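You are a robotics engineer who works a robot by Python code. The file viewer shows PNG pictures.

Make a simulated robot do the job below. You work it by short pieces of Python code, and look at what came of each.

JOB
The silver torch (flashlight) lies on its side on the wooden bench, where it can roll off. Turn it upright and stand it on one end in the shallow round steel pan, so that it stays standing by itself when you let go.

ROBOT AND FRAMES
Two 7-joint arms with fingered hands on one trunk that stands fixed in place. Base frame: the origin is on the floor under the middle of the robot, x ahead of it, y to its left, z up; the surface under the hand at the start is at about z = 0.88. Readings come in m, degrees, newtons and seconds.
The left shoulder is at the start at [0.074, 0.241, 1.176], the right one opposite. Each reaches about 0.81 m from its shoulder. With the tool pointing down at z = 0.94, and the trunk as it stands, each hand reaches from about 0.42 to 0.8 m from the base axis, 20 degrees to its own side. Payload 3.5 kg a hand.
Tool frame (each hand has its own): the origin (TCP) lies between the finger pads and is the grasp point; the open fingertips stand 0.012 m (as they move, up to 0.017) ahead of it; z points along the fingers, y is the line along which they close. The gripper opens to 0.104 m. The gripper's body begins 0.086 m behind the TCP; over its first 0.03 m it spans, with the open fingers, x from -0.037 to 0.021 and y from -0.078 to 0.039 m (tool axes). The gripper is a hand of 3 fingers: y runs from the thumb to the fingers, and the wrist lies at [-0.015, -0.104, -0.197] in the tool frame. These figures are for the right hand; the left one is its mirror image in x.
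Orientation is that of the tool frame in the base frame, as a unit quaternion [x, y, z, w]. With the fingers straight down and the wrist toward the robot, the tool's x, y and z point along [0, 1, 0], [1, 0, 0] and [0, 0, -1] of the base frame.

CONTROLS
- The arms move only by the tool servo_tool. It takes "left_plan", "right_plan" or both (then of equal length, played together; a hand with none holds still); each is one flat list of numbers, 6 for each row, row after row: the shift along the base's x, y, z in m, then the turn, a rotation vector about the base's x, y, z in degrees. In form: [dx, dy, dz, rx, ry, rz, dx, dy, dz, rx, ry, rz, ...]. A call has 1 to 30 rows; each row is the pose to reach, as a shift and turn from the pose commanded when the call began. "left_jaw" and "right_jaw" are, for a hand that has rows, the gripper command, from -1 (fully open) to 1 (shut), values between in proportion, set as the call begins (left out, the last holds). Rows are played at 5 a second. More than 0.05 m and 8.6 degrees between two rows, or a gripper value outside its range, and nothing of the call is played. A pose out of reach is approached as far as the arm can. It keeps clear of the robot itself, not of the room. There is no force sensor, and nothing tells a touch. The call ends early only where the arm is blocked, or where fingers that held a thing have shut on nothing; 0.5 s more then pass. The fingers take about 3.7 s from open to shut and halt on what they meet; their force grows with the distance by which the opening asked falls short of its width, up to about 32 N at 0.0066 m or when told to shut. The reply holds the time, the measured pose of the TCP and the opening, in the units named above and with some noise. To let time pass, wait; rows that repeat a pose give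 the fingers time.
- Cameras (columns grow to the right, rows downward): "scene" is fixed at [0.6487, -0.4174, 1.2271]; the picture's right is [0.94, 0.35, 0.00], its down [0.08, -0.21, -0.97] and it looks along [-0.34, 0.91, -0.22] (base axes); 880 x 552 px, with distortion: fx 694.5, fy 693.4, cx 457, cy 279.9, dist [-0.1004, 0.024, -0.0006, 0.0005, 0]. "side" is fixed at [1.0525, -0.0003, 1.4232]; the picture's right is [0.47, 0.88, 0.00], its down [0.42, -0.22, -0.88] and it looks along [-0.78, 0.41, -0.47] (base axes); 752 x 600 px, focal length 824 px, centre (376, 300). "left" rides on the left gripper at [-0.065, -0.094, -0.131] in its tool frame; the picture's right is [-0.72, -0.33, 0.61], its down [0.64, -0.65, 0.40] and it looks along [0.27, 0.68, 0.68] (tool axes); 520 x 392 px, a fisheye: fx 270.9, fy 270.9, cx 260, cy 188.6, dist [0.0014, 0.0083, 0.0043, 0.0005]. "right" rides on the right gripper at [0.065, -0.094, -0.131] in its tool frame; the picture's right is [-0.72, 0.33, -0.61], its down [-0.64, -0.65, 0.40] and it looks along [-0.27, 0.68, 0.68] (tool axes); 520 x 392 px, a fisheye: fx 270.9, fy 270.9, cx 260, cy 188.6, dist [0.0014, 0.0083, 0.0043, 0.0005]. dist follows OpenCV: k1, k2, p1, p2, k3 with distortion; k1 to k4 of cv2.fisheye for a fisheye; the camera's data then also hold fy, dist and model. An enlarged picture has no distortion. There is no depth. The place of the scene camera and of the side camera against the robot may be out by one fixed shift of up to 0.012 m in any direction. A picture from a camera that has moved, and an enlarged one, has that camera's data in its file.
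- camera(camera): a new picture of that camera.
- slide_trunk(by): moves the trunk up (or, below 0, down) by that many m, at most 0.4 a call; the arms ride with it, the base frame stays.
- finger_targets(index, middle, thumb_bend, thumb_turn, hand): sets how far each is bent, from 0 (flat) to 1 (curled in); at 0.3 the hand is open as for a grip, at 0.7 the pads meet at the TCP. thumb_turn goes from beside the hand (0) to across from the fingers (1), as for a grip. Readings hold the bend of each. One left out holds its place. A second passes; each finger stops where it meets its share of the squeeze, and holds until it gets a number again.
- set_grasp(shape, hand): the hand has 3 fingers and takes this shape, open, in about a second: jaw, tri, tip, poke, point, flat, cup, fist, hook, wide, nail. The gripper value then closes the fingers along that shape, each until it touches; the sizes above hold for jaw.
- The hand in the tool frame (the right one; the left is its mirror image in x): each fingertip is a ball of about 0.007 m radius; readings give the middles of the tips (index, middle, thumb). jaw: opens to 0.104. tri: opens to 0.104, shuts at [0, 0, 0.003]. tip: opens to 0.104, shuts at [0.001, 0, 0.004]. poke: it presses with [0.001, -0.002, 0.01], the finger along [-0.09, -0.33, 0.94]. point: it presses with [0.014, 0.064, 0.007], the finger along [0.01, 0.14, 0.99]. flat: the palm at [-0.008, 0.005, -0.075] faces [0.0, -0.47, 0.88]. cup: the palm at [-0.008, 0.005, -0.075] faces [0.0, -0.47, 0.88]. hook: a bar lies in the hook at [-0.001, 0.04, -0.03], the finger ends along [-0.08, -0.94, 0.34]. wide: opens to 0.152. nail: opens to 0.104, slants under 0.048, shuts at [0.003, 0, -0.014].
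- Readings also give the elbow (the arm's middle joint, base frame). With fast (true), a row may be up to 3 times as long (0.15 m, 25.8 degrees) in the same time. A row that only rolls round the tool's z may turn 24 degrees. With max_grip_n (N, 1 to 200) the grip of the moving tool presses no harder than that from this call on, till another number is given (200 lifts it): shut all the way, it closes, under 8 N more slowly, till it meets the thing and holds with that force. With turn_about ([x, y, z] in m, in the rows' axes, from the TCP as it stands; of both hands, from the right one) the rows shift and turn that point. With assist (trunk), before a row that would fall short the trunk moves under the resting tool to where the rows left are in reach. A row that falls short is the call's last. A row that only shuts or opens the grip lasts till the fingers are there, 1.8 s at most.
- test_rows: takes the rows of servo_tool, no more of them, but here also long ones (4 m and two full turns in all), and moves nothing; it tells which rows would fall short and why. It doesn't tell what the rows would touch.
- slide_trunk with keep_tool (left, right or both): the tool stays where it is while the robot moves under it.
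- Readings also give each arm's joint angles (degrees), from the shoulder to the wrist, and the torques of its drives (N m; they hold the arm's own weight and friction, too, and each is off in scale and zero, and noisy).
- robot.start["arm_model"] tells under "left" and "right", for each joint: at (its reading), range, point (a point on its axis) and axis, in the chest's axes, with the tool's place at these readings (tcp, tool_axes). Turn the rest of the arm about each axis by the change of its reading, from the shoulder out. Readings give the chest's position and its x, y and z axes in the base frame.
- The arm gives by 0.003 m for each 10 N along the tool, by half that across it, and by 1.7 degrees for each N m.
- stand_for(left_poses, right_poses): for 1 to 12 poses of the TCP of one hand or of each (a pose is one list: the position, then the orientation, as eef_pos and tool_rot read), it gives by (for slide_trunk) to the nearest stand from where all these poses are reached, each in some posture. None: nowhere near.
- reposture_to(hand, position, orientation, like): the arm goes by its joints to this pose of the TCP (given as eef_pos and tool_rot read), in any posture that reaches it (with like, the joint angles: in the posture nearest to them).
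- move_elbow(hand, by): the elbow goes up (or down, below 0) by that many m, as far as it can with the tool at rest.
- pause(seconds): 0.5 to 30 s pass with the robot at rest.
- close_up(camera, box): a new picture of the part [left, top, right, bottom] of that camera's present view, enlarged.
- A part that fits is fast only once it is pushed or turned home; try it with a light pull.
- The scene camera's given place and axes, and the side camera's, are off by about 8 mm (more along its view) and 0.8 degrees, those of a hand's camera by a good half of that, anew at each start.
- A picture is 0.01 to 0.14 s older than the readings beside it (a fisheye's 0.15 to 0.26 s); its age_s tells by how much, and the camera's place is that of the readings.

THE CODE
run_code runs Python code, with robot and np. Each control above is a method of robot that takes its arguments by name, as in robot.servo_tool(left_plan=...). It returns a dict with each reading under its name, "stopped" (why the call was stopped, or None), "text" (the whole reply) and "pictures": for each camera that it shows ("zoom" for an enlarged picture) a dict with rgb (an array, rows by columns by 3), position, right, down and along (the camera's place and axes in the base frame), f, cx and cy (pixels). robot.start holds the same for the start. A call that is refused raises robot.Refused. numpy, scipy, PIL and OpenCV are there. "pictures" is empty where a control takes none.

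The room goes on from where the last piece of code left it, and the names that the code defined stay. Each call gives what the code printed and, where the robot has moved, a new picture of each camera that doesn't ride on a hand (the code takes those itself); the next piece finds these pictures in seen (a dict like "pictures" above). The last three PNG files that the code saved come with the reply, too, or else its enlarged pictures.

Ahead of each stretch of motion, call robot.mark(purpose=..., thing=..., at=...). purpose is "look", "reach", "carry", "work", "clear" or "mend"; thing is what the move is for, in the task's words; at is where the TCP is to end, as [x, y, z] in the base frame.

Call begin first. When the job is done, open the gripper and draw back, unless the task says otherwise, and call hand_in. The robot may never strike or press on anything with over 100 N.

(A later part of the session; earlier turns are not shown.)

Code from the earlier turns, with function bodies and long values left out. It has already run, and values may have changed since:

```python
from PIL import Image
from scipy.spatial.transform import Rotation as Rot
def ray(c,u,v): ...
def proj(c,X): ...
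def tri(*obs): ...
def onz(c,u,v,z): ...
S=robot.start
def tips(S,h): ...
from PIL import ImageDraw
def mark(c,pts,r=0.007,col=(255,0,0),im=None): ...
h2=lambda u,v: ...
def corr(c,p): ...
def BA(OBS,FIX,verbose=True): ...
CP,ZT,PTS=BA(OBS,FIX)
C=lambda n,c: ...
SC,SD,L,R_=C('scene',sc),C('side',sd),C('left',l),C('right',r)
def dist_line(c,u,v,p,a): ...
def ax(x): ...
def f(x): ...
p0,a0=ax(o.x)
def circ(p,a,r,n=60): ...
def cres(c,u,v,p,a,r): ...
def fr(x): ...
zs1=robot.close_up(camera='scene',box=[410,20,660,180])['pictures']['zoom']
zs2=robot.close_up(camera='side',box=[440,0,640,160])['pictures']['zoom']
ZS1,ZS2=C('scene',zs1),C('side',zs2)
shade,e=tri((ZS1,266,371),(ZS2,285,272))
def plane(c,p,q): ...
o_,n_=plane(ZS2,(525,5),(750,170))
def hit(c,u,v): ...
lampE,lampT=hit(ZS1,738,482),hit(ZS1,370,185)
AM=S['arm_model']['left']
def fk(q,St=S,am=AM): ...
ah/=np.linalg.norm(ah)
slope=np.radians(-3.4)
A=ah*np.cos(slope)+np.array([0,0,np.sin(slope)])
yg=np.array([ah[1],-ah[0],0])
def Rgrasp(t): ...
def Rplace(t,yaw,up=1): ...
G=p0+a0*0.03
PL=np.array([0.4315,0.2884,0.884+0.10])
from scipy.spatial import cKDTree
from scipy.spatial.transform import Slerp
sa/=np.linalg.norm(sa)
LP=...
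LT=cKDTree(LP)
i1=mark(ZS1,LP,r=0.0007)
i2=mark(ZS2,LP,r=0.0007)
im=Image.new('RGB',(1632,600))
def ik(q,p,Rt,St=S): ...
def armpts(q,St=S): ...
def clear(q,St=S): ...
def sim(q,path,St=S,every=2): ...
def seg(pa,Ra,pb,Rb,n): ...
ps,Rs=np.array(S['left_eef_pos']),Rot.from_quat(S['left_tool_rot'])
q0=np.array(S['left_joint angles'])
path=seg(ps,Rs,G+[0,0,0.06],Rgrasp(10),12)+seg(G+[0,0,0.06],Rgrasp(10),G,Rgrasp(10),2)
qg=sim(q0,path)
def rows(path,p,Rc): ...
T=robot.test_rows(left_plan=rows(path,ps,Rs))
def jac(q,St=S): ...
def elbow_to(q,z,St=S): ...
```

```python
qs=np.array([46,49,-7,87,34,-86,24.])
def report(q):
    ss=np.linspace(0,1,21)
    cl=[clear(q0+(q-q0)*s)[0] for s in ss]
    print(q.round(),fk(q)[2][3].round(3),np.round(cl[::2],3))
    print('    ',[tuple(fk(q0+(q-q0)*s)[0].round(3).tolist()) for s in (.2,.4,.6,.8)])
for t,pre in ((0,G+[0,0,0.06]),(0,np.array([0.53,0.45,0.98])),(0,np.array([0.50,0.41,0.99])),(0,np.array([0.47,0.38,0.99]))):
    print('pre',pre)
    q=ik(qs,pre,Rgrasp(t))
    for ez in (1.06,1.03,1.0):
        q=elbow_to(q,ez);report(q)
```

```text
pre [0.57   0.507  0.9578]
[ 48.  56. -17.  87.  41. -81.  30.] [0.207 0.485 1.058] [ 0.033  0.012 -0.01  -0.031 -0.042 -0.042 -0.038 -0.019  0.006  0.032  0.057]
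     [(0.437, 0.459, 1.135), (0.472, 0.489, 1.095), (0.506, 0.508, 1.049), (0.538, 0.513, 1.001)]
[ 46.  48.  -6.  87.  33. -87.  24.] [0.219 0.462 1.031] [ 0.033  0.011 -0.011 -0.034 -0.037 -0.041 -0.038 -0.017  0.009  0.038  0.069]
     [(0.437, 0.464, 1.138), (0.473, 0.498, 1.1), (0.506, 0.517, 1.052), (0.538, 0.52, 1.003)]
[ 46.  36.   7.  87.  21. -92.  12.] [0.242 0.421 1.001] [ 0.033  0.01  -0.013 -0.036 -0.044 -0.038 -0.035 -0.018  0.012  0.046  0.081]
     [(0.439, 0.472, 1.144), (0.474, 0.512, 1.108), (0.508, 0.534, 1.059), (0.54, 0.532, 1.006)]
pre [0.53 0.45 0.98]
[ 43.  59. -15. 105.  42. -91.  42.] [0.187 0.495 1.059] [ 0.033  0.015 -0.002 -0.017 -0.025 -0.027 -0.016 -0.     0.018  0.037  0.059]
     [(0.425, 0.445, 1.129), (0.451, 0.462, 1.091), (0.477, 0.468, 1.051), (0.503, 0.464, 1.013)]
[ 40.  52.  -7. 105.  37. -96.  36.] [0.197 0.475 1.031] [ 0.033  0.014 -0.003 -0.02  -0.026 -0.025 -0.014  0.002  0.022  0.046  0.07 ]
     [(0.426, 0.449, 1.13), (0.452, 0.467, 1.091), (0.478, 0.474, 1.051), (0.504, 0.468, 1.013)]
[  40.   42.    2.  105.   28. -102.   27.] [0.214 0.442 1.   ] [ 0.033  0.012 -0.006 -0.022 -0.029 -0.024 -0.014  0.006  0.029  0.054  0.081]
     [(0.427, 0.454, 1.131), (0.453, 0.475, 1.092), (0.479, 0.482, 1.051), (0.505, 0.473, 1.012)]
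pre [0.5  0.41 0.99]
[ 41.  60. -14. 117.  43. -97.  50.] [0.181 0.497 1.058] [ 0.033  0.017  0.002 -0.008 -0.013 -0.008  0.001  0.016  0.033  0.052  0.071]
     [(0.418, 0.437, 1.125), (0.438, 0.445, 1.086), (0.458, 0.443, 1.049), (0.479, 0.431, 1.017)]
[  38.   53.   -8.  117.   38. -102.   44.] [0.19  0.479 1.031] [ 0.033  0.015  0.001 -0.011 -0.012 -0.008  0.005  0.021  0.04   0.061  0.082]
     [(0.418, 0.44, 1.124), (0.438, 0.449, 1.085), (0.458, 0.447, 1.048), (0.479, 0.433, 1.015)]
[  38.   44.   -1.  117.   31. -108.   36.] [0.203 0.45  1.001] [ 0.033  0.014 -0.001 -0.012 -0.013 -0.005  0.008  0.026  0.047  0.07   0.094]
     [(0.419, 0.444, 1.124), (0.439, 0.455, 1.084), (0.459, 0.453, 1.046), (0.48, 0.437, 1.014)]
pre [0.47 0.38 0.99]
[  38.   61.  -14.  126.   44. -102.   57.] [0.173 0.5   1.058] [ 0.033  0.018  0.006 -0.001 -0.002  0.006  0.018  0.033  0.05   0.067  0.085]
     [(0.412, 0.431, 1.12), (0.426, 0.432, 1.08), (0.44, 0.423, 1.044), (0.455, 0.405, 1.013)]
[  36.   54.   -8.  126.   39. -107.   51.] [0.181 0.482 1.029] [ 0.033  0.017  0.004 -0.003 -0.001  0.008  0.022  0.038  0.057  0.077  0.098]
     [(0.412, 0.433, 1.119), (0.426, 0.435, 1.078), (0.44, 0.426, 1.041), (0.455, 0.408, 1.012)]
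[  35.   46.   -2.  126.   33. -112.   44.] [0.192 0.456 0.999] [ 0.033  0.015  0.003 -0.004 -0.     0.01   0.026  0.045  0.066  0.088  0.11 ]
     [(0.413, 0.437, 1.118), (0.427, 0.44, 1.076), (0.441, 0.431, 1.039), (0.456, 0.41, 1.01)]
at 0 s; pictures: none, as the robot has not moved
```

```python
def bez(P_,t):
    P_=[np.array(p,float) for p in P_]
    while len(P_)>1:P_=[a+(b-a)*t for a,b in zip(P_,P_[1:])]
    return P_[0]
ease=lambda t:t*t*(3-2*t)
def curve(P_,Ra,Rb,n,ez=ease,rot=lambda s:s):
    s=Slerp([0,1],Rot.concatenate([Ra,Rb]));return [(bez(P_,ez(t)),s(float(np.clip(rot(ez(t)),0,1)))) for t in np.arange(1,n+1)/n]
TILT=8
W1=np.array([0.43,0.335,1.0])
R1=Slerp([0,1],Rot.concatenate([Rs,Rgrasp(TILT)]))(0.6)
path1=curve([ps,[0.40,0.33,1.12],W1],Rs,R1,10)
q1=sim(q0,path1,every=1)
q1=elbow_to(q1,1.05);print(q1.round(),fk(q1)[2][3])
path2=curve([W1,G+[-0.02,-0.02,0.09],G+[0,0,0.05]],R1,Rgrasp(TILT),10)+seg(G+[0,0,.05],Rgrasp(TILT),G,Rgrasp(TILT),2)
qg=sim(q1,path2,every=1)
for yaw in(10,-5,-20):
    print('place',yaw);sim(qg,curve([G,G+[-0.02,-0.03,0.10],PL+[0.05,0.08,0.06],PL+[0,0,0.03]],Rgrasp(TILT),Rplace(TILT,yaw),24,rot=lambda s:(s-0.1)/0.9)+[(PL,Rplace(TILT,yaw))],every=3)
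    print('cam',PL+Rplace(TILT,yaw).apply([-0.065,-0.094,-0.131]))
```

```text
0 [0.399 0.416 1.16 ] [ 23.  90.  25. 119.  91. -92.  30.] elb [0.096 0.541 1.193] wr [0.294 0.43  1.357] [0.033 0.25 ]
1 [0.399 0.403 1.153] [ 23.  90.  24. 122.  90. -91.  34.] elb [0.096 0.541 1.196] wr [0.294 0.417 1.35 ] [0.035 0.251]
2 [0.401 0.386 1.141] [ 21.  92.  23. 126.  89. -88.  40.] elb [0.095 0.541 1.201] wr [0.294 0.398 1.337] [0.038 0.253]
3 [0.403 0.369 1.123] [ 19.  93.  21. 130.  87. -84.  47.] elb [0.095 0.54  1.209] wr [0.296 0.379 1.319] [0.041 0.255]
4 [0.407 0.354 1.101] [ 15.  96.  19. 133.  83. -80.  54.] elb [0.096 0.539 1.217] wr [0.299 0.363 1.296] [0.042 0.259]
5 [0.412 0.343 1.075] [ 11.  98.  17. 136.  78. -75.  61.] elb [0.1   0.537 1.227] wr [0.304 0.35  1.27 ] [0.042 0.243]
6 [0.418 0.337 1.048] [  5. 100.  15. 137.  73. -70.  68.] elb [0.106 0.535 1.236] wr [0.309 0.342 1.243] [0.04  0.216]
7 [0.424 0.335 1.024] [ -1. 102.  14. 138.  67. -66.  74.] elb [0.113 0.532 1.242] wr [0.314 0.339 1.219] [0.035 0.192]
8 [0.428 0.335 1.007] [ -6. 104.  14. 138.  63. -63.  78.] elb [0.12  0.531 1.245] wr [0.318 0.337 1.201] [0.031 0.175]
9 [0.43  0.335 1.   ] [ -8. 104.  14. 137.  61. -63.  80.] elb [0.123 0.53  1.246] wr [0.319 0.337 1.195] [0.03  0.168]
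[-152.  119.  178.  137.   52. -100.   56.] [0.1485 0.5039 1.0484]
0 [0.437 0.343 0.999] [-153.  118.  179.  135.   52.  -98.   54.] elb [0.147 0.505 1.049] wr [0.326 0.345 1.194] [0.091 0.123]
1 [0.454 0.365 0.997] [-153.  118.  180.  130.   52.  -95.   51.] elb [0.145 0.506 1.051] wr [0.343 0.367 1.192] [0.078 0.125]
2 [0.477 0.395 0.993] [-152.  118.  179.  122.   51.  -91.   46.] elb [0.148 0.506 1.052] wr [0.366 0.395 1.188] [0.063 0.127]
3 [0.502 0.426 0.988] [-149.  118.  178.  113.   51.  -88.   41.] elb [0.155 0.504 1.053] wr [0.391 0.425 1.182] [0.049 0.127]
4 [0.525 0.454 0.981] [-145.  120.  175.  105.   50.  -84.   36.] elb [0.166 0.5   1.052] wr [0.413 0.452 1.175] [0.041 0.126]
5 [0.544 0.477 0.972] [-142.  121.  173.   97.   49.  -82.   33.] elb [0.177 0.495 1.051] wr [0.432 0.473 1.166] [0.041 0.125]
6 [0.557 0.492 0.964] [-139.  123.  172.   91.   48.  -80.   30.] elb [0.186 0.491 1.05 ] wr [0.445 0.487 1.157] [0.045 0.124]
7 [0.565 0.501 0.956] [-138.  124.  171.   88.   47.  -78.   29.] elb [0.192 0.487 1.048] wr [0.452 0.496 1.149] [0.05  0.122]
8 [0.569 0.506 0.95 ] [-138.  125.  171.   86.   46.  -77.   29.] elb [0.194 0.485 1.046] wr [0.456 0.499 1.143] [0.054 0.117]
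9 [0.57  0.507 0.948] [-138.  125.  170.   85.   46.  -77.   29.] elb [0.195 0.485 1.046] wr [0.458 0.5   1.141] [0.056 0.115]
10 [0.57  0.507 0.923] [-141.  126.  171.   85.   45.  -74.   29.] elb [0.19  0.482 1.036] wr [0.458 0.5   1.116] [0.074 0.09 ]
11 [0.57  0.507 0.898] [-143.  127.  170.   83.   44.  -70.   29.] elb [0.186 0.479 1.028] wr [0.458 0.5   1.091] [0.093 0.065]
place 10
0 [0.57  0.507 0.899] [-143.  127.  170.   84.   44.  -70.   29.] elb [0.186 0.479 1.028] wr [0.457 0.5   1.093] [0.092 0.066]
3 [0.565 0.499 0.919] [-143.  125.  171.   87.   45.  -74.   31.] elb [0.184 0.483 1.033] wr [0.452 0.492 1.112] [0.078 0.086]
6 [0.552 0.479 0.952] [-150.  120.  173.  102.   42.  -71.   30.] elb [0.156 0.499 1.043] wr [0.419 0.457 1.131] [0.069 0.117]
9 [0.53  0.445 0.987] [-166.  112.  180.  120.   33.  -61.   27.] elb [0.114 0.518 1.064] wr [0.364 0.412 1.132] [0.082 0.139]
12 [0.502 0.401 1.011] [-189.  111.  194.  135.   17.  -50.   20.] elb [0.071 0.524 1.072] wr [0.305 0.377 1.115] [0.117 0.146]
15 [0.473 0.355 1.022] [-205.  116.  201.  143.    3.  -36.    5.] elb [0.028 0.516 1.06 ] wr [0.259 0.36  1.088] [0.158 0.134]
18 [0.449 0.316 1.021] [-215.  119.  203.  146.   -9.  -22.   -7.] elb [-0.001  0.509  1.06 ] wr [0.233 0.356 1.063] [0.186 0.121]
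21 [0.434 0.293 1.016] [-220.  120.  203.  145.  -16.  -12.  -14.] elb [-0.013  0.507  1.063] wr [0.222 0.357 1.048] [0.199 0.107]
24 [0.432 0.288 0.984] [-216.  124.  195.  141.  -22.   -7.  -17.] elb [-0.023  0.493  1.041] wr [0.221 0.357 1.015] [0.226 0.074]
cam [0.2814 0.3574 0.9297]
place -5
0 [0.57  0.507 0.899] [-143.  127.  170.   84.   44.  -70.   29.] elb [0.186 0.479 1.028] wr [0.457 0.5   1.093] [0.092 0.066]
3 [0.565 0.499 0.919] [-143.  125.  171.   87.   45.  -74.   31.] elb [0.184 0.483 1.033] wr [0.452 0.492 1.112] [0.078 0.086]
6 [0.552 0.479 0.952] [-152.  120.  175.  102.   43.  -68.   29.] elb [0.15  0.501 1.043] wr [0.414 0.462 1.128] [0.068 0.116]
9 [0.53  0.445 0.987] [-174.  113.  187.  120.   36.  -53.   23.] elb [0.097 0.519 1.061] wr [0.354 0.428 1.124] [0.081 0.135]
12 [0.502 0.401 1.011] [-197.  116.  204.  132.   27.  -36.    7.] elb [0.045 0.516 1.055] wr [0.298 0.408 1.103] [0.113 0.129]
15 [0.473 0.355 1.022] [-215.  117.  212.  137.   21.  -15.  -11.] elb [0.005 0.515 1.069] wr [0.262 0.403 1.078] [0.143 0.135]
18 [0.449 0.316 1.021] [-227.  115.  216.  137.   13.    3.  -23.] elb [-0.006  0.52   1.094] wr [0.247 0.406 1.058] [0.159 0.119]
21 [0.434 0.293 1.016] [-232.  113.  217.  135.    6.   12.  -29.] elb [-0.002  0.525  1.107] wr [0.246 0.409 1.047] [0.162 0.107]
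24 [0.432 0.288 0.984] [-226.  113.  205.  132.    5.   15.  -35.] elb [0.001 0.521 1.092] wr [0.246 0.409 1.015] [0.185 0.074]
cam [0.3044 0.3939 0.9297]
place -20
0 [0.57  0.507 0.899] [-143.  127.  170.   84.   44.  -70.   29.] elb [0.186 0.479 1.028] wr [0.457 0.5   1.093] [0.092 0.066]
3 [0.565 0.499 0.919] [-143.  125.  171.   87.   45.  -74.   31.] elb [0.184 0.483 1.033] wr [0.452 0.492 1.112] [0.078 0.086]
6 [0.552 0.479 0.952] [-155.  119.  177.  102.   44.  -65.   28.] elb [0.144 0.502 1.042] wr [0.409 0.467 1.124] [0.067 0.115]
9 [0.53  0.445 0.987] [-180.  115.  194.  118.   41.  -45.   17.] elb [0.083 0.517 1.054] wr [0.347 0.445 1.115] [0.079 0.128]
12 [0.502 0.401 1.011] [-205.  116.  210.  127.   43.  -21.   -7.] elb [0.029 0.518 1.065] wr [0.297 0.44  1.091] [0.106 0.139]
15 [0.473 0.355 1.022] [-239.  107.  228.  128.   41.   10.  -25.] elb [0.016 0.534 1.132] wr [0.273 0.446 1.066] [0.124 0.131]
18 [0.449 0.316 1.021] [-253.  104.  236.  126.   23.   27.  -27.] elb [0.027 0.538 1.153] wr [0.274 0.452 1.052] [0.12  0.117]
21 [0.434 0.293 1.016] [-256.  101.  237.  124.   12.   34.  -31.] elb [0.039 0.54  1.157] wr [0.281 0.453 1.046] [0.115 0.106]
24 [0.432 0.288 0.984] [-254.   98.  229.  120.   17.   37.  -42.] elb [0.058 0.541 1.155] wr [0.284 0.453 1.015] [0.119 0.074]
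cam [0.336  0.4232 0.9297]
at 0 s; pictures: none, as the robot has not moved
```

```python
TILT=12
W1=np.array([0.435,0.33,1.0])
R1=Slerp([0,1],Rot.concatenate([Rs,Rgrasp(TILT)]))(0.5)
path1=curve([ps,[0.395,0.32,1.14],W1],Rs,R1,10)
q=q0
for p_,R__ in path1:
    q=ik(q,p_,R__)
    out=[]
    for ez in (1.28,1.24,1.2,1.16,1.12,1.08):
        qq=elbow_to(q,ez);out.append((round(float(clear(qq)[0]),3),int(qq[5])))
    print(p_.round(3),int(q[3]),out)
print(robot.test_rows(left_plan=rows(path1,ps,Rs))['text'])
```

```text
[0.399 0.415 1.161] 119 [(0.06, -70), (0.059, -79), (0.036, -91), (0.013, -102), (-0.003, -116), (0.011, -139)]
[0.399 0.401 1.157] 121 [(0.07, -69), (0.06, -80), (0.039, -90), (0.014, -102), (0.002, -115), (0.016, -136)]
[0.399 0.382 1.147] 125 [(0.081, -69), (0.061, -79), (0.039, -89), (0.017, -100), (0.009, -113), (0.022, -131)]
[0.402 0.364 1.132] 129 [(0.08, -68), (0.06, -77), (0.038, -87), (0.021, -98), (0.018, -110), (0.031, -125)]
[0.406 0.348 1.111] 132 [(0.074, -66), (0.054, -75), (0.037, -84), (0.026, -94), (0.027, -106), (0.04, -118)]
[0.412 0.337 1.084] 135 [(0.067, -62), (0.048, -72), (0.035, -80), (0.031, -90), (0.037, -99), (0.05, -110)]
[0.42  0.331 1.055] 136 [(0.055, -59), (0.04, -68), (0.033, -76), (0.036, -85), (0.048, -94), (0.061, -102)]
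[0.427 0.329 1.028] 137 [(0.045, -56), (0.034, -64), (0.032, -72), (0.041, -80), (0.056, -88), (0.072, -96)]
[0.433 0.33  1.008] 136 [(0.038, -53), (0.029, -61), (0.032, -68), (0.045, -76), (0.063, -84), (0.08, -92)]
[0.435 0.33  1.   ] 136 [(0.035, -52), (0.028, -60), (0.032, -67), (0.046, -75), (0.065, -82), (0.083, -90)]
every row is in reach
left fingertips at the last pose, as now bent (base frame): [[0.493, 0.337, 0.999], [0.49, 0.353, 0.996], [0.377, 0.317, 0.998]]
at 0 s; pictures: scene, side
```

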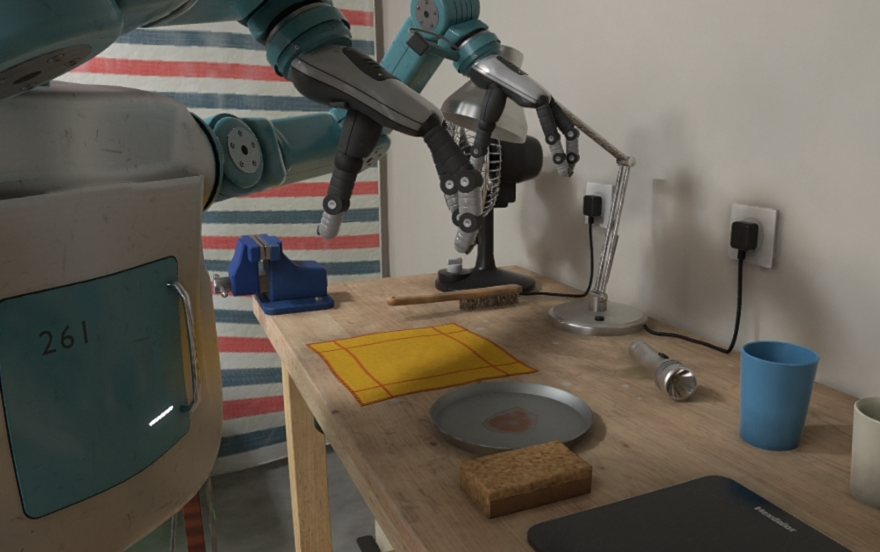

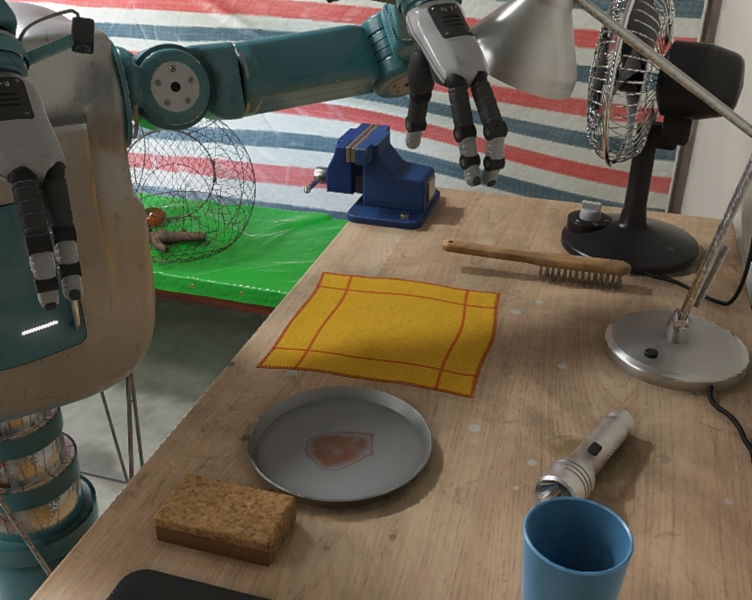

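```python
cmd=[ps.copy(),Rs]
def go(path,**kw):
    global last
    last=robot.servo_tool(left_plan=rows(path,*cmd),**kw)
    cmd[0],cmd[1]=path[-1][0].copy(),path[-1][1]
    show(last);return last
def show(o):
    print(o['text']);q=np.array(o['left_joint angles']);print('stopped',o['stopped'],'clear',np.round(clear(q,o),3))
    print('err',np.array(o['left_eef_pos'])-cmd[0],(Rot.from_quat(o['left_tool_rot'])*cmd[1].inv()).as_rotvec(degrees=True))
G=p0+a0*0.03;G[2]=0.904
robot.mark(purpose='reach',thing='silver torch',at=[float(v) for v in G])
o1=go(path1,left_jaw=-0.25)
```

```text
t: 2.4
left_eef_pos: [0.4348, 0.3295, 0.9996]
left_tool_rot: [0.625, 0.779, -0.029, 0.043]
left_width: 0.0651
left_shape: jaw
left_bend: [0.45, 0.45, 0.45, 0.99]
left_fingertips: [[-0.0055, 0.0389, 0.0044], [0.0101, 0.0404, 0.0042], [-0.0003, -0.0412, 0.0026]]
left_joint angles: [-8.8, 105.2, 15.1, 136.2, 62.4, -58.8, 77.9]
left_joint torques: [5.95, 7.8, 4.69, -1.09, -0.5, 0.25, 0.05]
left_elbow: [0.1261, 0.53, 1.2492]
right_eef_pos: [0.4054, 0.0518, 1.1382]
right_tool_rot: [0.707, 0.708, 0.001, 0.0]
right_width: 0.1037
right_shape: jaw
right_bend: [0.3, 0.3, 0.3, 0.97]
right_fingertips: [[0.0061, 0.0572, 0.0035], [-0.0111, 0.0576, 0.0041], [0.0002, -0.0583, 0.0015]]
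right_joint angles: [117.7, 3.6, -75.5, 106.7, -104.1, 107.4, -81.4]
right_joint torques: [6.56, 1.41, 6.36, -1.89, -0.52, 0.02, -0.16]
right_elbow: [0.3575, -0.2344, 1.2819]
left joints allow a turn about the tool's z of: [230.0, -120.0]
trunk travel left (down, up): [-0.273, 0.481]
chest position: [0.0539, -0.0009, 1.179]
chest axes: [[0.9887, 0.0, -0.1501], [0.0, 1.0, -0.0001], [0.1501, 0.0001, 0.9887]]
stopped None clear [0.027 0.168]
err [-0.0002 -0.0005 -0.0004] [-0.0118  0.2292 -0.2263]
at 2 s; pictures: scene, side
```

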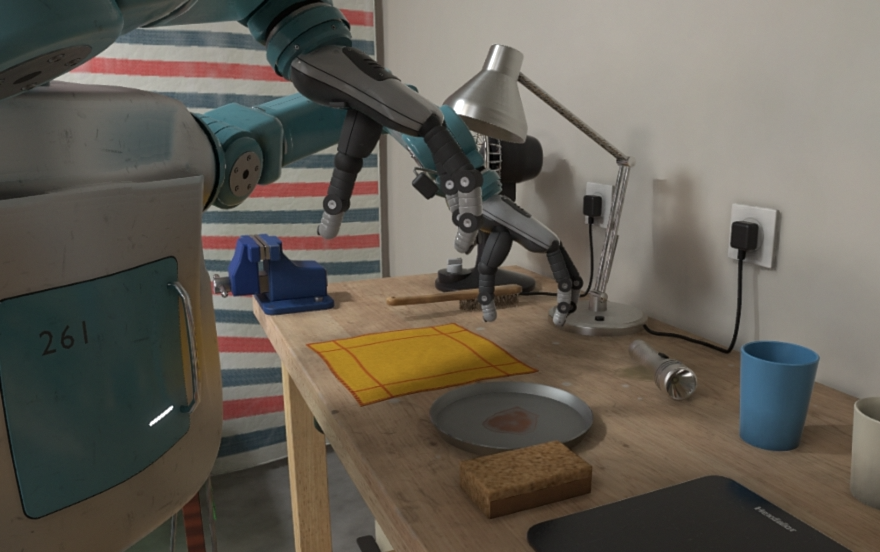

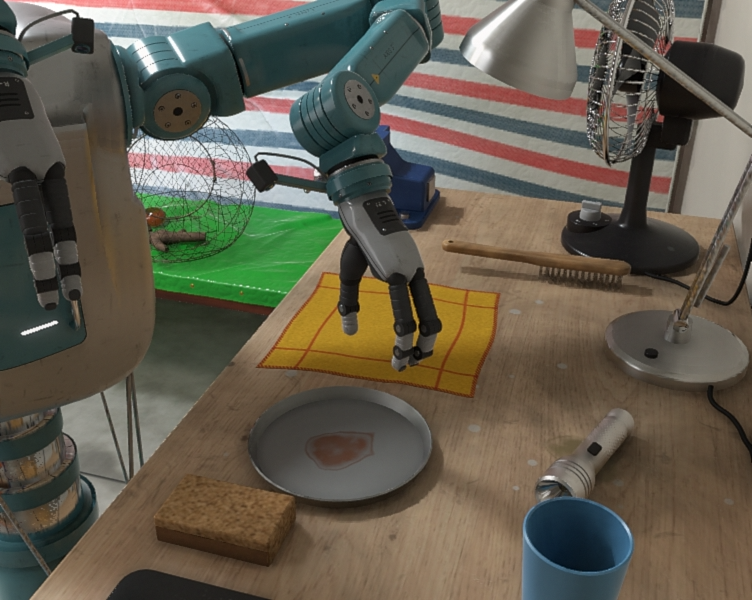

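```python
qn=np.array(o1['left_joint angles'])
def report(qa,q):
    ss=np.linspace(0,1,21)
    cl=[clear(qa+(q-qa)*s)[0] for s in ss]
    print(q.round(),fk(q)[2][3].round(3),np.round(cl[::2],3))
    print('    ',[tuple(fk(qa+(q-qa)*s)[0].round(3).tolist()) for s in (.2,.4,.6,.8)])
for t,pre in ((TILT,G+[0,0,0.06]),(TILT,np.array([0.53,0.45,0.97])),(TILT,np.array([0.50,0.41,0.97])),(TILT,np.array([0.47,0.37,0.98])),(8,np.array([0.455,0.35,0.985]))):
    print('pre',pre)
    q=ik(qs,pre,Rgrasp(t))
    for ez in (1.06,1.03,1.0):
        q=elbow_to(q,ez);report(qn,q)
for ez in (1.22,1.2,1.18,1.16): print(ez,elbow_to(qn,ez).round())
l1=robot.camera(camera='left')['pictures']['left'];Image.fromarray(l1['rgb']).resize((1040,784),Image.LANCZOS).save('a.png')
y1=robot.close_up(camera='scene',box=[465,270,595,350])['pictures']['zoom']
y2=robot.close_up(camera='side',box=[325,285,455,385])['pictures']['zoom']
im=Image.new('RGB',(1632,600));im.paste(mark(C('scene',y1),tips(o1,'left')),(0,0));im.paste(mark(C('side',y2),tips(o1,'left')),(880,0));im.save('b.png')
```

```text
pre [0.57  0.507 0.964]
[ 43.  59. -11.  85.  52. -75.  31.] [0.189 0.494 1.059] [ 0.027  0.021  0.014  0.007  0.001 -0.004 -0.005 -0.002  0.009  0.021  0.038]
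     [(0.477, 0.401, 1.024), (0.501, 0.464, 1.029), (0.519, 0.506, 1.015), (0.541, 0.521, 0.989)]
[ 42.  51.  -0.  85.  45. -81.  25.] [0.203 0.472 1.032] [ 0.027  0.022  0.015  0.007 -0.001 -0.007 -0.011 -0.006  0.006  0.025  0.046]
     [(0.481, 0.406, 1.033), (0.505, 0.474, 1.042), (0.521, 0.519, 1.027), (0.541, 0.531, 0.996)]
[ 44.  38.  13.  85.  31. -90.  14.] [0.232 0.43  1.001] [ 0.027  0.022  0.015  0.005 -0.007 -0.017 -0.021 -0.014  0.001  0.025  0.054]
     [(0.489, 0.414, 1.049), (0.51, 0.494, 1.067), (0.521, 0.546, 1.049), (0.539, 0.552, 1.006)]
pre [0.53 0.45 0.97]
[ 32.  63.  -7. 104.  52. -78.  45.] [0.155 0.508 1.061] [0.027 0.025 0.022 0.021 0.02  0.02  0.022 0.024 0.029 0.036 0.046]
     [(0.462, 0.379, 1.013), (0.479, 0.421, 1.015), (0.494, 0.449, 1.005), (0.51, 0.459, 0.988)]
[ 31.  56.   0. 104.  47. -85.  40.] [0.166 0.488 1.03 ] [0.027 0.025 0.024 0.023 0.023 0.023 0.023 0.026 0.031 0.04  0.053]
     [(0.465, 0.382, 1.018), (0.482, 0.428, 1.021), (0.496, 0.457, 1.011), (0.511, 0.465, 0.991)]
[ 32.  46.   7. 104.  40. -91.  33.] [0.182 0.461 1.   ] [0.027 0.026 0.025 0.025 0.024 0.022 0.023 0.024 0.031 0.042 0.057]
     [(0.468, 0.387, 1.024), (0.486, 0.437, 1.031), (0.497, 0.468, 1.019), (0.511, 0.473, 0.995)]
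pre [0.5  0.41 0.97]
[ 25.  65.  -4. 116.  51. -81.  54.] [0.139 0.512 1.06 ] [0.027 0.026 0.027 0.029 0.032 0.036 0.04  0.044 0.05  0.056 0.064]
     [(0.452, 0.366, 1.007), (0.464, 0.396, 1.006), (0.474, 0.414, 0.997), (0.486, 0.419, 0.984)]
[ 25.  58.   1. 116.  47. -87.  49.] [0.147 0.495 1.031] [0.027 0.027 0.028 0.032 0.036 0.04  0.044 0.048 0.053 0.061 0.07 ]
     [(0.454, 0.369, 1.01), (0.466, 0.401, 1.01), (0.476, 0.42, 1.0), (0.486, 0.423, 0.986)]
[ 26.  50.   6. 116.  43. -93.  43.] [0.158 0.472 1.002] [0.027 0.028 0.03  0.034 0.039 0.042 0.046 0.051 0.056 0.064 0.075]
     [(0.456, 0.372, 1.014), (0.468, 0.407, 1.015), (0.477, 0.427, 1.005), (0.487, 0.429, 0.988)]
pre [0.47 0.37 0.98]
[ 23.  66.  -3. 127.  50. -87.  63.] [0.134 0.514 1.062] [0.027 0.028 0.031 0.035 0.041 0.047 0.053 0.06  0.066 0.073 0.08 ]
     [(0.443, 0.357, 1.004), (0.448, 0.376, 1.002), (0.454, 0.385, 0.995), (0.461, 0.383, 0.987)]
[ 23.  58.   1. 127.  47. -93.  58.] [0.141 0.497 1.031] [0.027 0.028 0.033 0.039 0.045 0.052 0.059 0.066 0.073 0.081 0.089]
     [(0.444, 0.359, 1.006), (0.45, 0.381, 1.004), (0.455, 0.39, 0.997), (0.461, 0.386, 0.988)]
[ 24.  50.   6. 127.  42. -99.  51.] [0.152 0.473 0.999] [0.027 0.029 0.035 0.042 0.05  0.058 0.064 0.071 0.078 0.087 0.096]
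     [(0.446, 0.363, 1.008), (0.452, 0.386, 1.007), (0.457, 0.397, 1.0), (0.462, 0.391, 0.989)]
pre [0.455 0.35  0.985]
[ 30.  64.  -9. 132.  47. -95.  66.] [0.151 0.508 1.059] [0.027 0.029 0.034 0.039 0.046 0.053 0.061 0.069 0.077 0.084 0.093]
     [(0.438, 0.358, 1.002), (0.439, 0.375, 0.999), (0.442, 0.379, 0.992), (0.447, 0.37, 0.987)]
[  29.   57.   -4.  132.   44. -101.   61.] [0.157 0.491 1.03 ] [0.027 0.029 0.035 0.042 0.051 0.06  0.068 0.077 0.085 0.094 0.104]
     [(0.439, 0.36, 1.003), (0.44, 0.379, 1.0), (0.443, 0.383, 0.993), (0.448, 0.373, 0.987)]
[  28.   49.    0.  132.   39. -106.   54.] [0.167 0.467 0.999] [0.027 0.03  0.037 0.047 0.056 0.065 0.075 0.084 0.093 0.104 0.115]
     [(0.441, 0.363, 1.005), (0.443, 0.384, 1.002), (0.445, 0.389, 0.995), (0.449, 0.377, 0.988)]
1.22 [-19. 100.  28. 136.  62. -64.  75.]
1.2 [-35.  97.  46. 136.  62. -68.  72.]
1.18 [-72.  95.  85. 136.  61. -72.  70.]
1.16 [-114.   96.  128.  136.   60.  -75.   68.]
at 2 s; pictures: a.png, b.png
```

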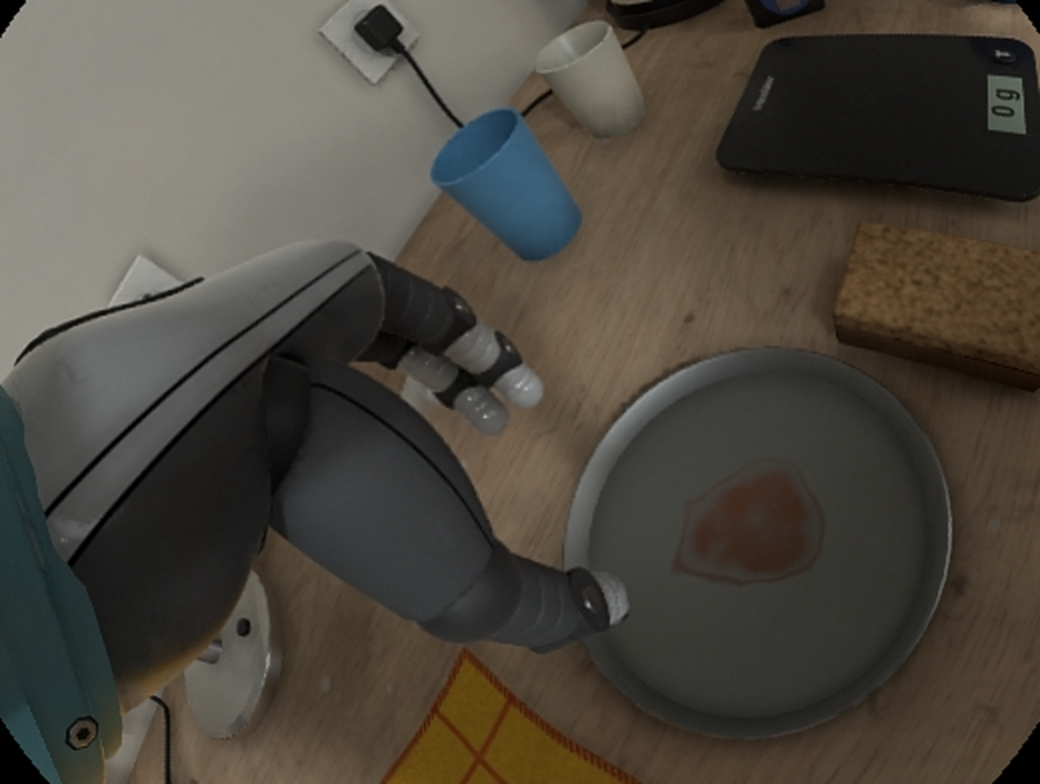

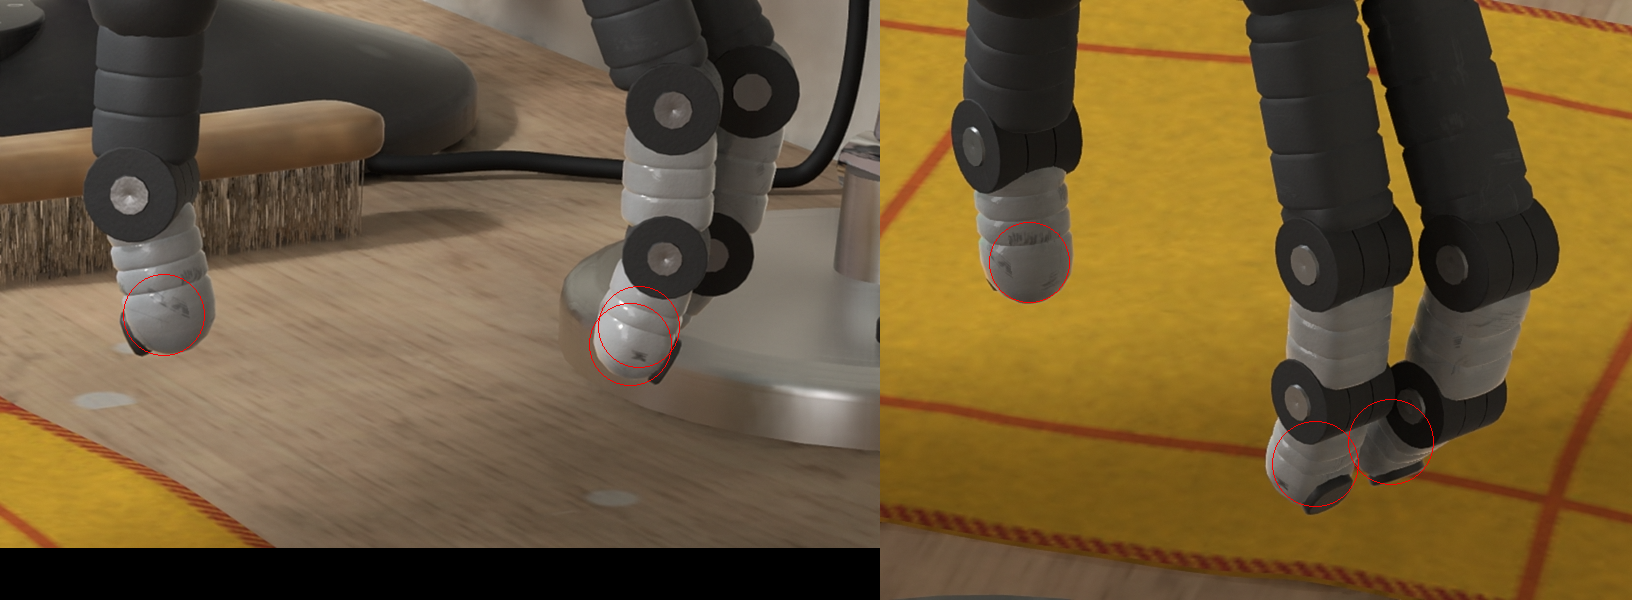

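```python
G=p0+a0*0.03;G[2]=0.9005
W2=np.array([0.515,0.43,0.97])
q2=elbow_to(ik(qs,W2,Rgrasp(TILT)),1.025);report(qn,q2)
path2=curve([W2,G+[0,0,0.065],G+[0,0,0.04]],Rgrasp(TILT),Rgrasp(TILT),7)
sim(q2,path2+[(G,Rgrasp(TILT))],every=1)
assert min(clear(qn+(q2-qn)*s)[0] for s in np.linspace(0,1,21))>0.024
robot.mark(purpose='reach',thing='silver torch',at=[float(v) for v in G])
o2_=robot.reposture_to(hand='left',position=[float(v) for v in W2],orientation=[float(v) for v in Rgrasp(TILT).as_quat()],like=[float(v) for v in q2])
cmd[:]=[W2.copy(),Rgrasp(TILT)];show(o2_)
```

```text
[ 28.  55.   2. 111.  46. -87.  43.] [0.158 0.487 1.023] [0.027 0.026 0.026 0.028 0.03  0.032 0.034 0.037 0.043 0.051 0.061]
     [(0.46, 0.376, 1.015), (0.475, 0.415, 1.017), (0.486, 0.439, 1.007), (0.499, 0.445, 0.989)]
0 [0.521 0.438 0.969] [ 29.  55.   2. 108.  46. -86.  42.] elb [0.161 0.487 1.025] wr [0.403 0.444 1.159] [0.058 0.099]
1 [0.535 0.458 0.967] [ 32.  55.   0. 102.  47. -84.  38.] elb [0.169 0.487 1.029] wr [0.416 0.463 1.157] [0.052 0.103]
2 [0.55  0.479 0.963] [ 36.  55.  -1.  95.  47. -81.  33.] elb [0.179 0.485 1.033] wr [0.432 0.484 1.153] [0.049 0.107]
3 [0.562 0.495 0.957] [ 38.  54.  -3.  89.  47. -79.  30.] elb [0.187 0.482 1.035] wr [0.443 0.5   1.147] [0.049 0.109]
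4 [0.568 0.504 0.95 ] [ 39.  53.  -3.  86.  47. -77.  28.] elb [0.192 0.48  1.035] wr [0.45  0.509 1.14 ] [0.053 0.109]
5 [0.57  0.507 0.943] [ 39.  53.  -4.  85.  47. -76.  27.] elb [0.192 0.479 1.033] wr [0.452 0.512 1.133] [0.058 0.107]
6 [0.57  0.507 0.94 ] [ 39.  53.  -4.  84.  47. -76.  27.] elb [0.192 0.479 1.032] wr [0.452 0.512 1.13 ] [0.06  0.106]
7 [0.57  0.507 0.9  ] [ 35.  51.  -4.  83.  46. -71.  26.] elb [0.184 0.473 1.018] wr [0.452 0.512 1.09 ] [0.091 0.066]
t: 4.5
left_eef_pos: [0.5147, 0.43, 0.9694]
left_tool_rot: [0.532, 0.84, -0.058, 0.088]
left_width: 0.0651
left_shape: jaw
left_bend: [0.45, 0.45, 0.45, 0.99]
left_fingertips: [[-0.0055, 0.0389, 0.0044], [0.0101, 0.0404, 0.0042], [-0.0003, -0.0412, 0.0026]]
left_joint angles: [27.9, 54.9, 2.3, 110.6, 46.3, -86.9, 43.3]
left_joint torques: [8.15, 9.14, 4.41, 2.66, -0.26, 0.47, 0.04]
left_elbow: [0.1579, 0.4895, 1.0228]
right_eef_pos: [0.4053, 0.0517, 1.1383]
right_tool_rot: [0.707, 0.708, 0.001, 0.0]
right_width: 0.1037
right_shape: jaw
right_bend: [0.3, 0.3, 0.3, 0.97]
right_fingertips: [[0.0061, 0.0572, 0.0035], [-0.0111, 0.0576, 0.0041], [0.0002, -0.0583, 0.0015]]
right_joint angles: [117.6, 3.7, -75.5, 106.7, -104.1, 107.4, -81.4]
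right_joint torques: [6.33, 1.83, 6.27, -1.57, -0.52, 0.01, -0.16]
right_elbow: [0.3562, -0.233, 1.2805]
trunk travel left (down, up): [-0.273, 0.481]
chest position: [0.0537, -0.001, 1.1794]
chest axes: [[0.9887, -0.0001, -0.1497], [0.0001, 1.0, 0.0], [0.1497, 0.0, 0.9887]]
stopped None clear [0.062 0.097]
err [-0.0003  0.     -0.0006] [-0.1835  0.1544 -0.256 ]
at 5 s; pictures: scene, side
```

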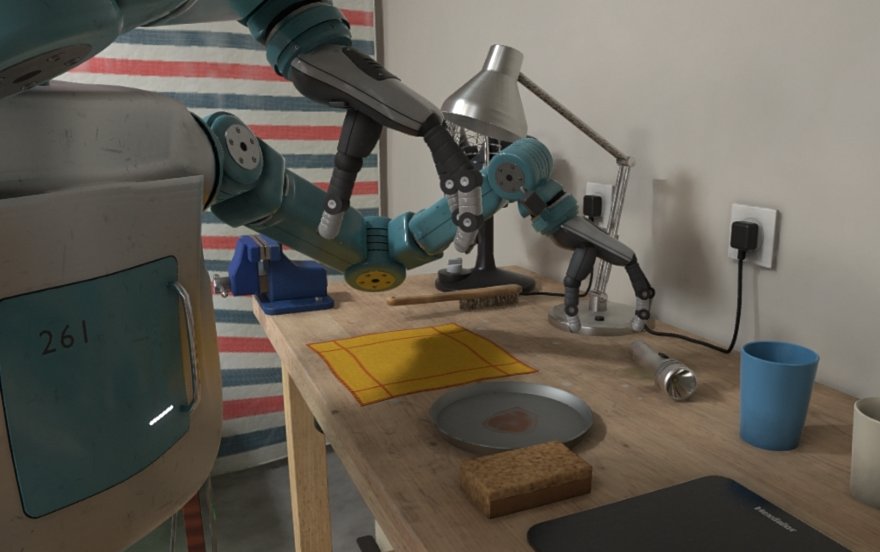

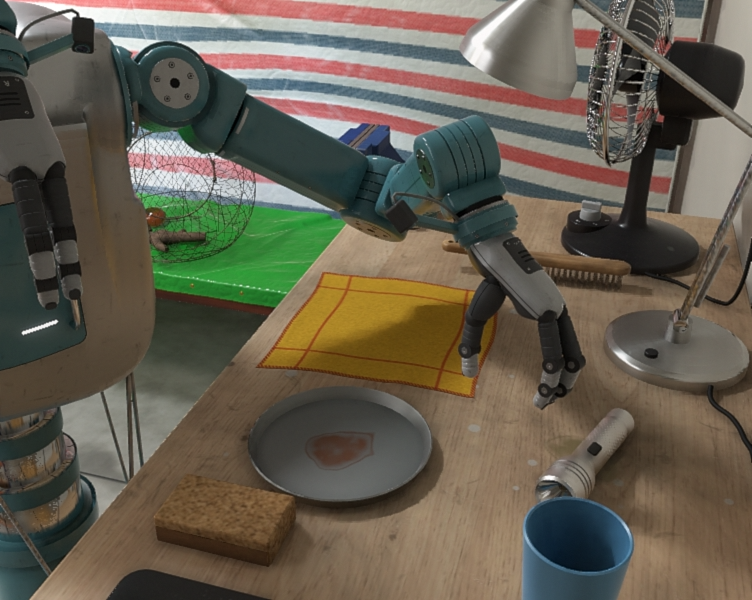

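```python
RG=Rgrasp(TILT)
path2=curve([W2,G+[-0.005,-0.007,0.07],G+[0,0,0.06],G],RG,RG,11)
print(np.array([p for p,_ in path2]))
robot.mark(purpose='reach',thing='silver torch',at=[float(v) for v in G])
o3_=go(path2)
def torch_wire(c,p,a,im=None):
    i=im or Image.fromarray(c['rgb']).copy();d=ImageDraw.Draw(i)
    for s,rr in((-0.0703,0.019),(-0.04,0.022),(0.03,0.0147),(0.09,0.0147)):
        d.line([tuple(q) for q in proj(c,circ(p+a*s,a,rr))],fill=(0,255,0))
    return i
y1=robot.close_up(camera='scene',box=[585,310,725,410])['pictures']['zoom']
y2=robot.close_up(camera='side',box=[530,380,670,500])['pictures']['zoom']
im=Image.new('RGB',(1632,600));im.paste(mark(C('scene',y1),tips(o3_,'left')),(0,0));im.paste(mark(C('side',y2),tips(o3_,'left')),(880,0));im.save('b.png')
y3=robot.close_up(camera='left',box=[210,140,390,330])['pictures']['zoom']
torch_wire(C('left',y3),p0,a0).resize((1040,1040),Image.LANCZOS).save('a.png')
```

```text
[[0.5184 0.4348 0.97  ]
 [0.5271 0.4469 0.9699]
 [0.5381 0.4624 0.969 ]
 [0.549  0.4776 0.9665]
 [0.5579 0.49   0.9616]
 [0.564  0.4986 0.9535]
 [0.5676 0.5036 0.9421]
 [0.5693 0.506  0.9286]
 [0.5699 0.5068 0.9151]
 [0.57   0.507  0.9046]
 [0.57   0.507  0.9005]]
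t: 7.2
left_eef_pos: [0.57, 0.5069, 0.9012]
left_tool_rot: [0.53, 0.841, -0.056, 0.089]
left_width: 0.0651
left_shape: jaw
left_bend: [0.45, 0.45, 0.45, 0.99]
left_fingertips: [[-0.0055, 0.0389, 0.0044], [0.0101, 0.0404, 0.0042], [-0.0003, -0.0412, 0.0026]]
left_joint angles: [34.8, 50.9, -3.4, 82.7, 45.6, -70.6, 25.7]
left_joint torques: [9.75, 8.79, 3.78, 3.08, 0.02, 0.64, -0.02]
left_elbow: [0.1842, 0.476, 1.0142]
right_eef_pos: [0.4054, 0.0516, 1.1382]
right_tool_rot: [0.707, 0.708, 0.001, 0.0]
right_width: 0.1037
right_shape: jaw
right_bend: [0.3, 0.3, 0.3, 0.97]
right_fingertips: [[0.0061, 0.0572, 0.0035], [-0.0111, 0.0576, 0.0041], [0.0002, -0.0583, 0.0015]]
right_joint angles: [117.6, 3.7, -75.5, 106.7, -104.1, 107.4, -81.4]
right_joint torques: [6.51, 1.48, 6.35, -1.69, -0.53, 0.05, -0.19]
right_elbow: [0.3578, -0.2307, 1.2789]
left joints allow a turn about the tool's z of: [70.0, -100.0]
trunk travel left (down, up): [-0.273, 0.481]
chest position: [0.0538, -0.001, 1.1793]
chest axes: [[0.9887, 0.0, -0.1498], [0.0, 1.0, 0.0], [0.1498, 0.0, 0.9887]]
stopped None clear [0.092 0.065]
err [-0.     -0.0001  0.0007] [-0.0654 -0.0406  0.0243]
at 7 s; pictures: scene, side, b.png, a.png
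```

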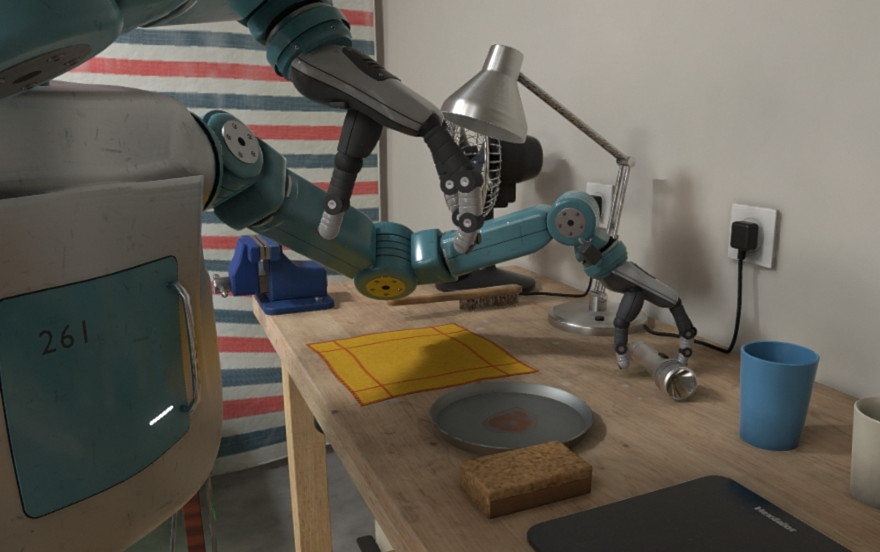

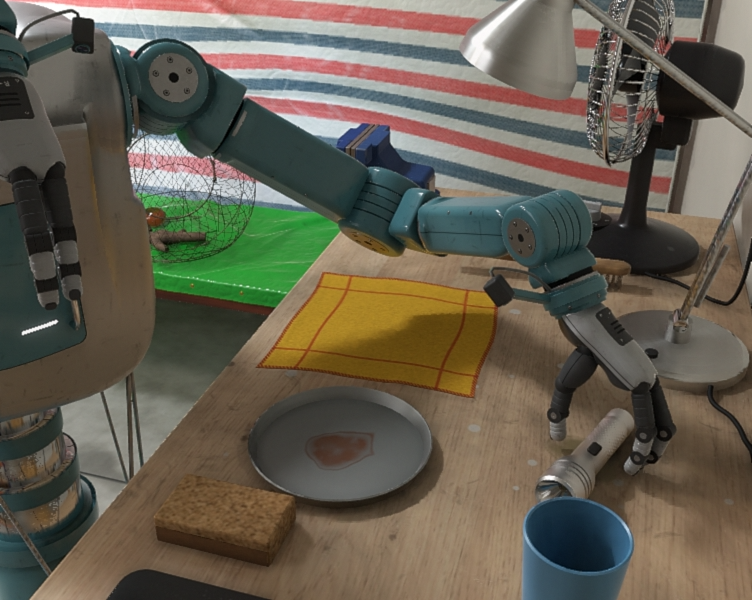

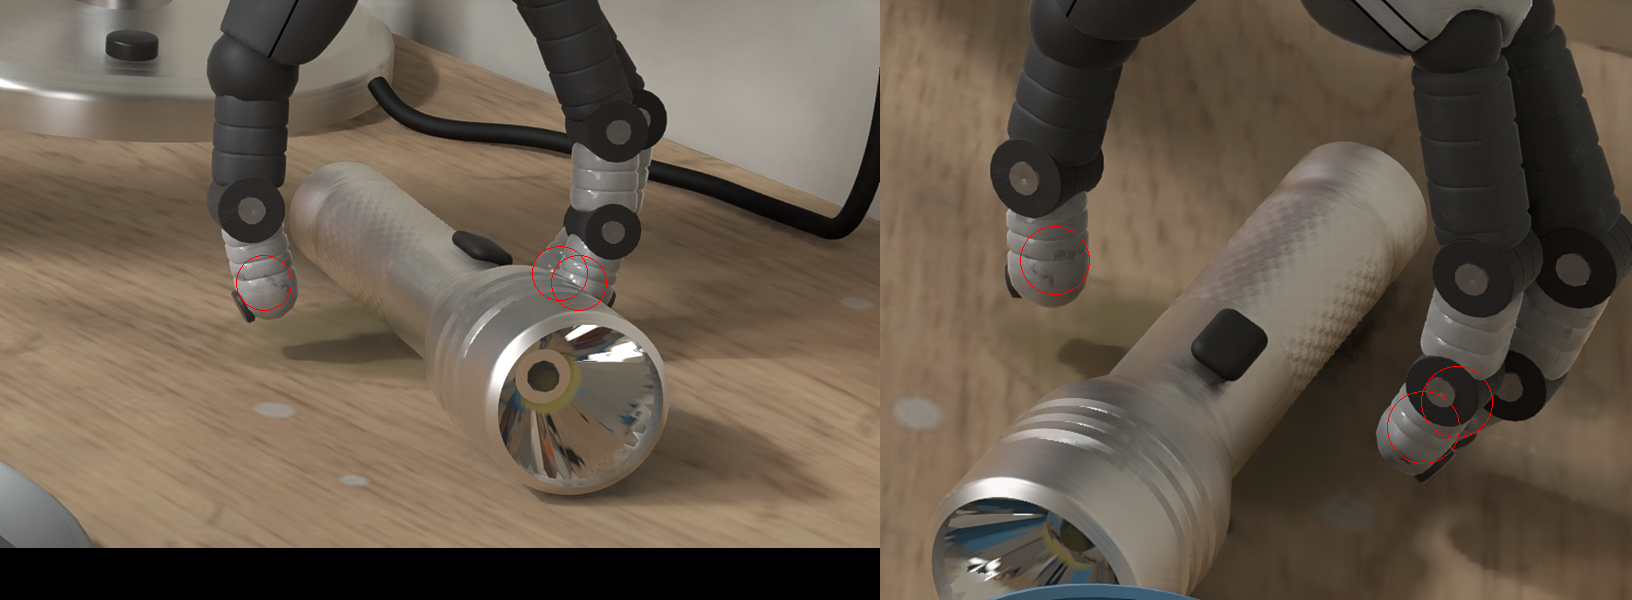

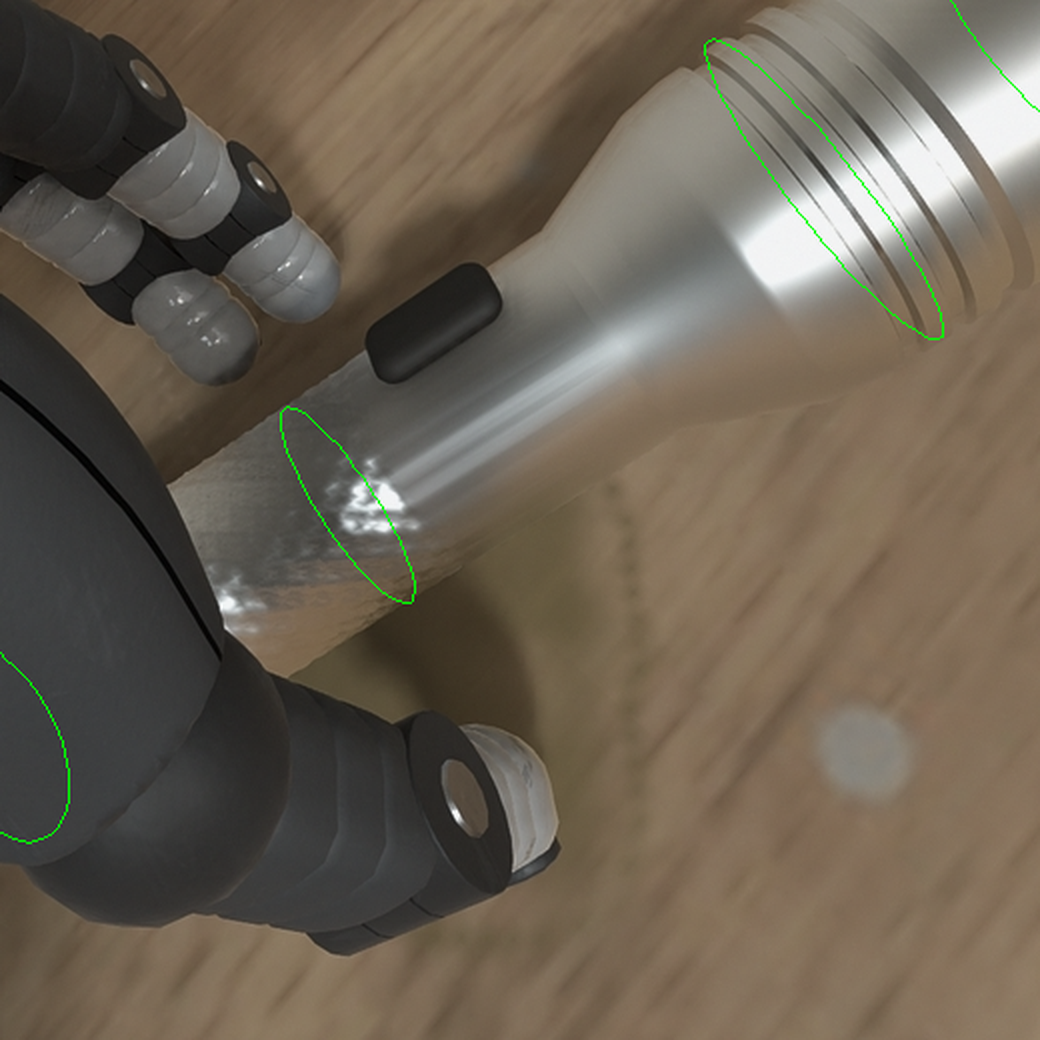

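```python
o4_=go([(G,RG)],left_jaw=1)
y1=robot.close_up(camera='scene',box=[585,310,725,410])['pictures']['zoom']
y2=robot.close_up(camera='side',box=[530,380,670,500])['pictures']['zoom']
im=Image.new('RGB',(1632,600));im.paste(torch_wire(C('scene',y1),p0,a0),(0,0));im.paste(torch_wire(C('side',y2),p0,a0),(880,0));im.save('b.png')
y3=robot.close_up(camera='left',box=[210,110,440,330])['pictures']['zoom']
torch_wire(C('left',y3),p0,a0).resize((1040,1040),Image.LANCZOS).save('a.png')
```

```text
t: 9.7
left_eef_pos: [0.5701, 0.5068, 0.9009]
left_tool_rot: [0.531, 0.841, -0.056, 0.089]
left_width: 0.0181
left_shape: jaw
left_bend: [0.62, 0.63, 0.59, 1.0]
left_fingertips: [[-0.0055, 0.0158, 0.0033], [0.0123, 0.0155, 0.004], [0.0005, -0.0214, 0.0025]]
left_joint angles: [34.8, 50.9, -3.4, 82.7, 45.6, -70.5, 25.7]
left_joint torques: [9.68, 9.35, 4.39, 3.41, 0.06, 0.67, 0.01]
left_elbow: [0.1842, 0.476, 1.0142]
right_eef_pos: [0.4055, 0.0517, 1.1382]
right_tool_rot: [0.707, 0.708, 0.001, 0.0]
right_width: 0.1037
right_shape: jaw
right_bend: [0.3, 0.3, 0.3, 0.97]
right_fingertips: [[0.0061, 0.0572, 0.0035], [-0.0111, 0.0576, 0.0041], [0.0002, -0.0583, 0.0015]]
right_joint angles: [117.6, 3.7, -75.5, 106.7, -104.1, 107.4, -81.4]
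right_joint torques: [6.53, 1.41, 6.37, -1.79, -0.53, 0.06, -0.21]
right_elbow: [0.3578, -0.2307, 1.2789]
left joints allow a turn about the tool's z of: [70.0, -100.0]
trunk travel left (down, up): [-0.273, 0.481]
chest position: [0.0539, -0.0009, 1.1793]
chest axes: [[0.9887, 0.0, -0.1499], [0.0, 1.0, -0.0001], [0.1499, 0.0001, 0.9887]]
stopped None clear [0.092 0.065]
err [ 0.0001 -0.0002  0.0004] [-0.0552 -0.047  -0.0721]
at 10 s; pictures: scene, side, b.png, a.png
```

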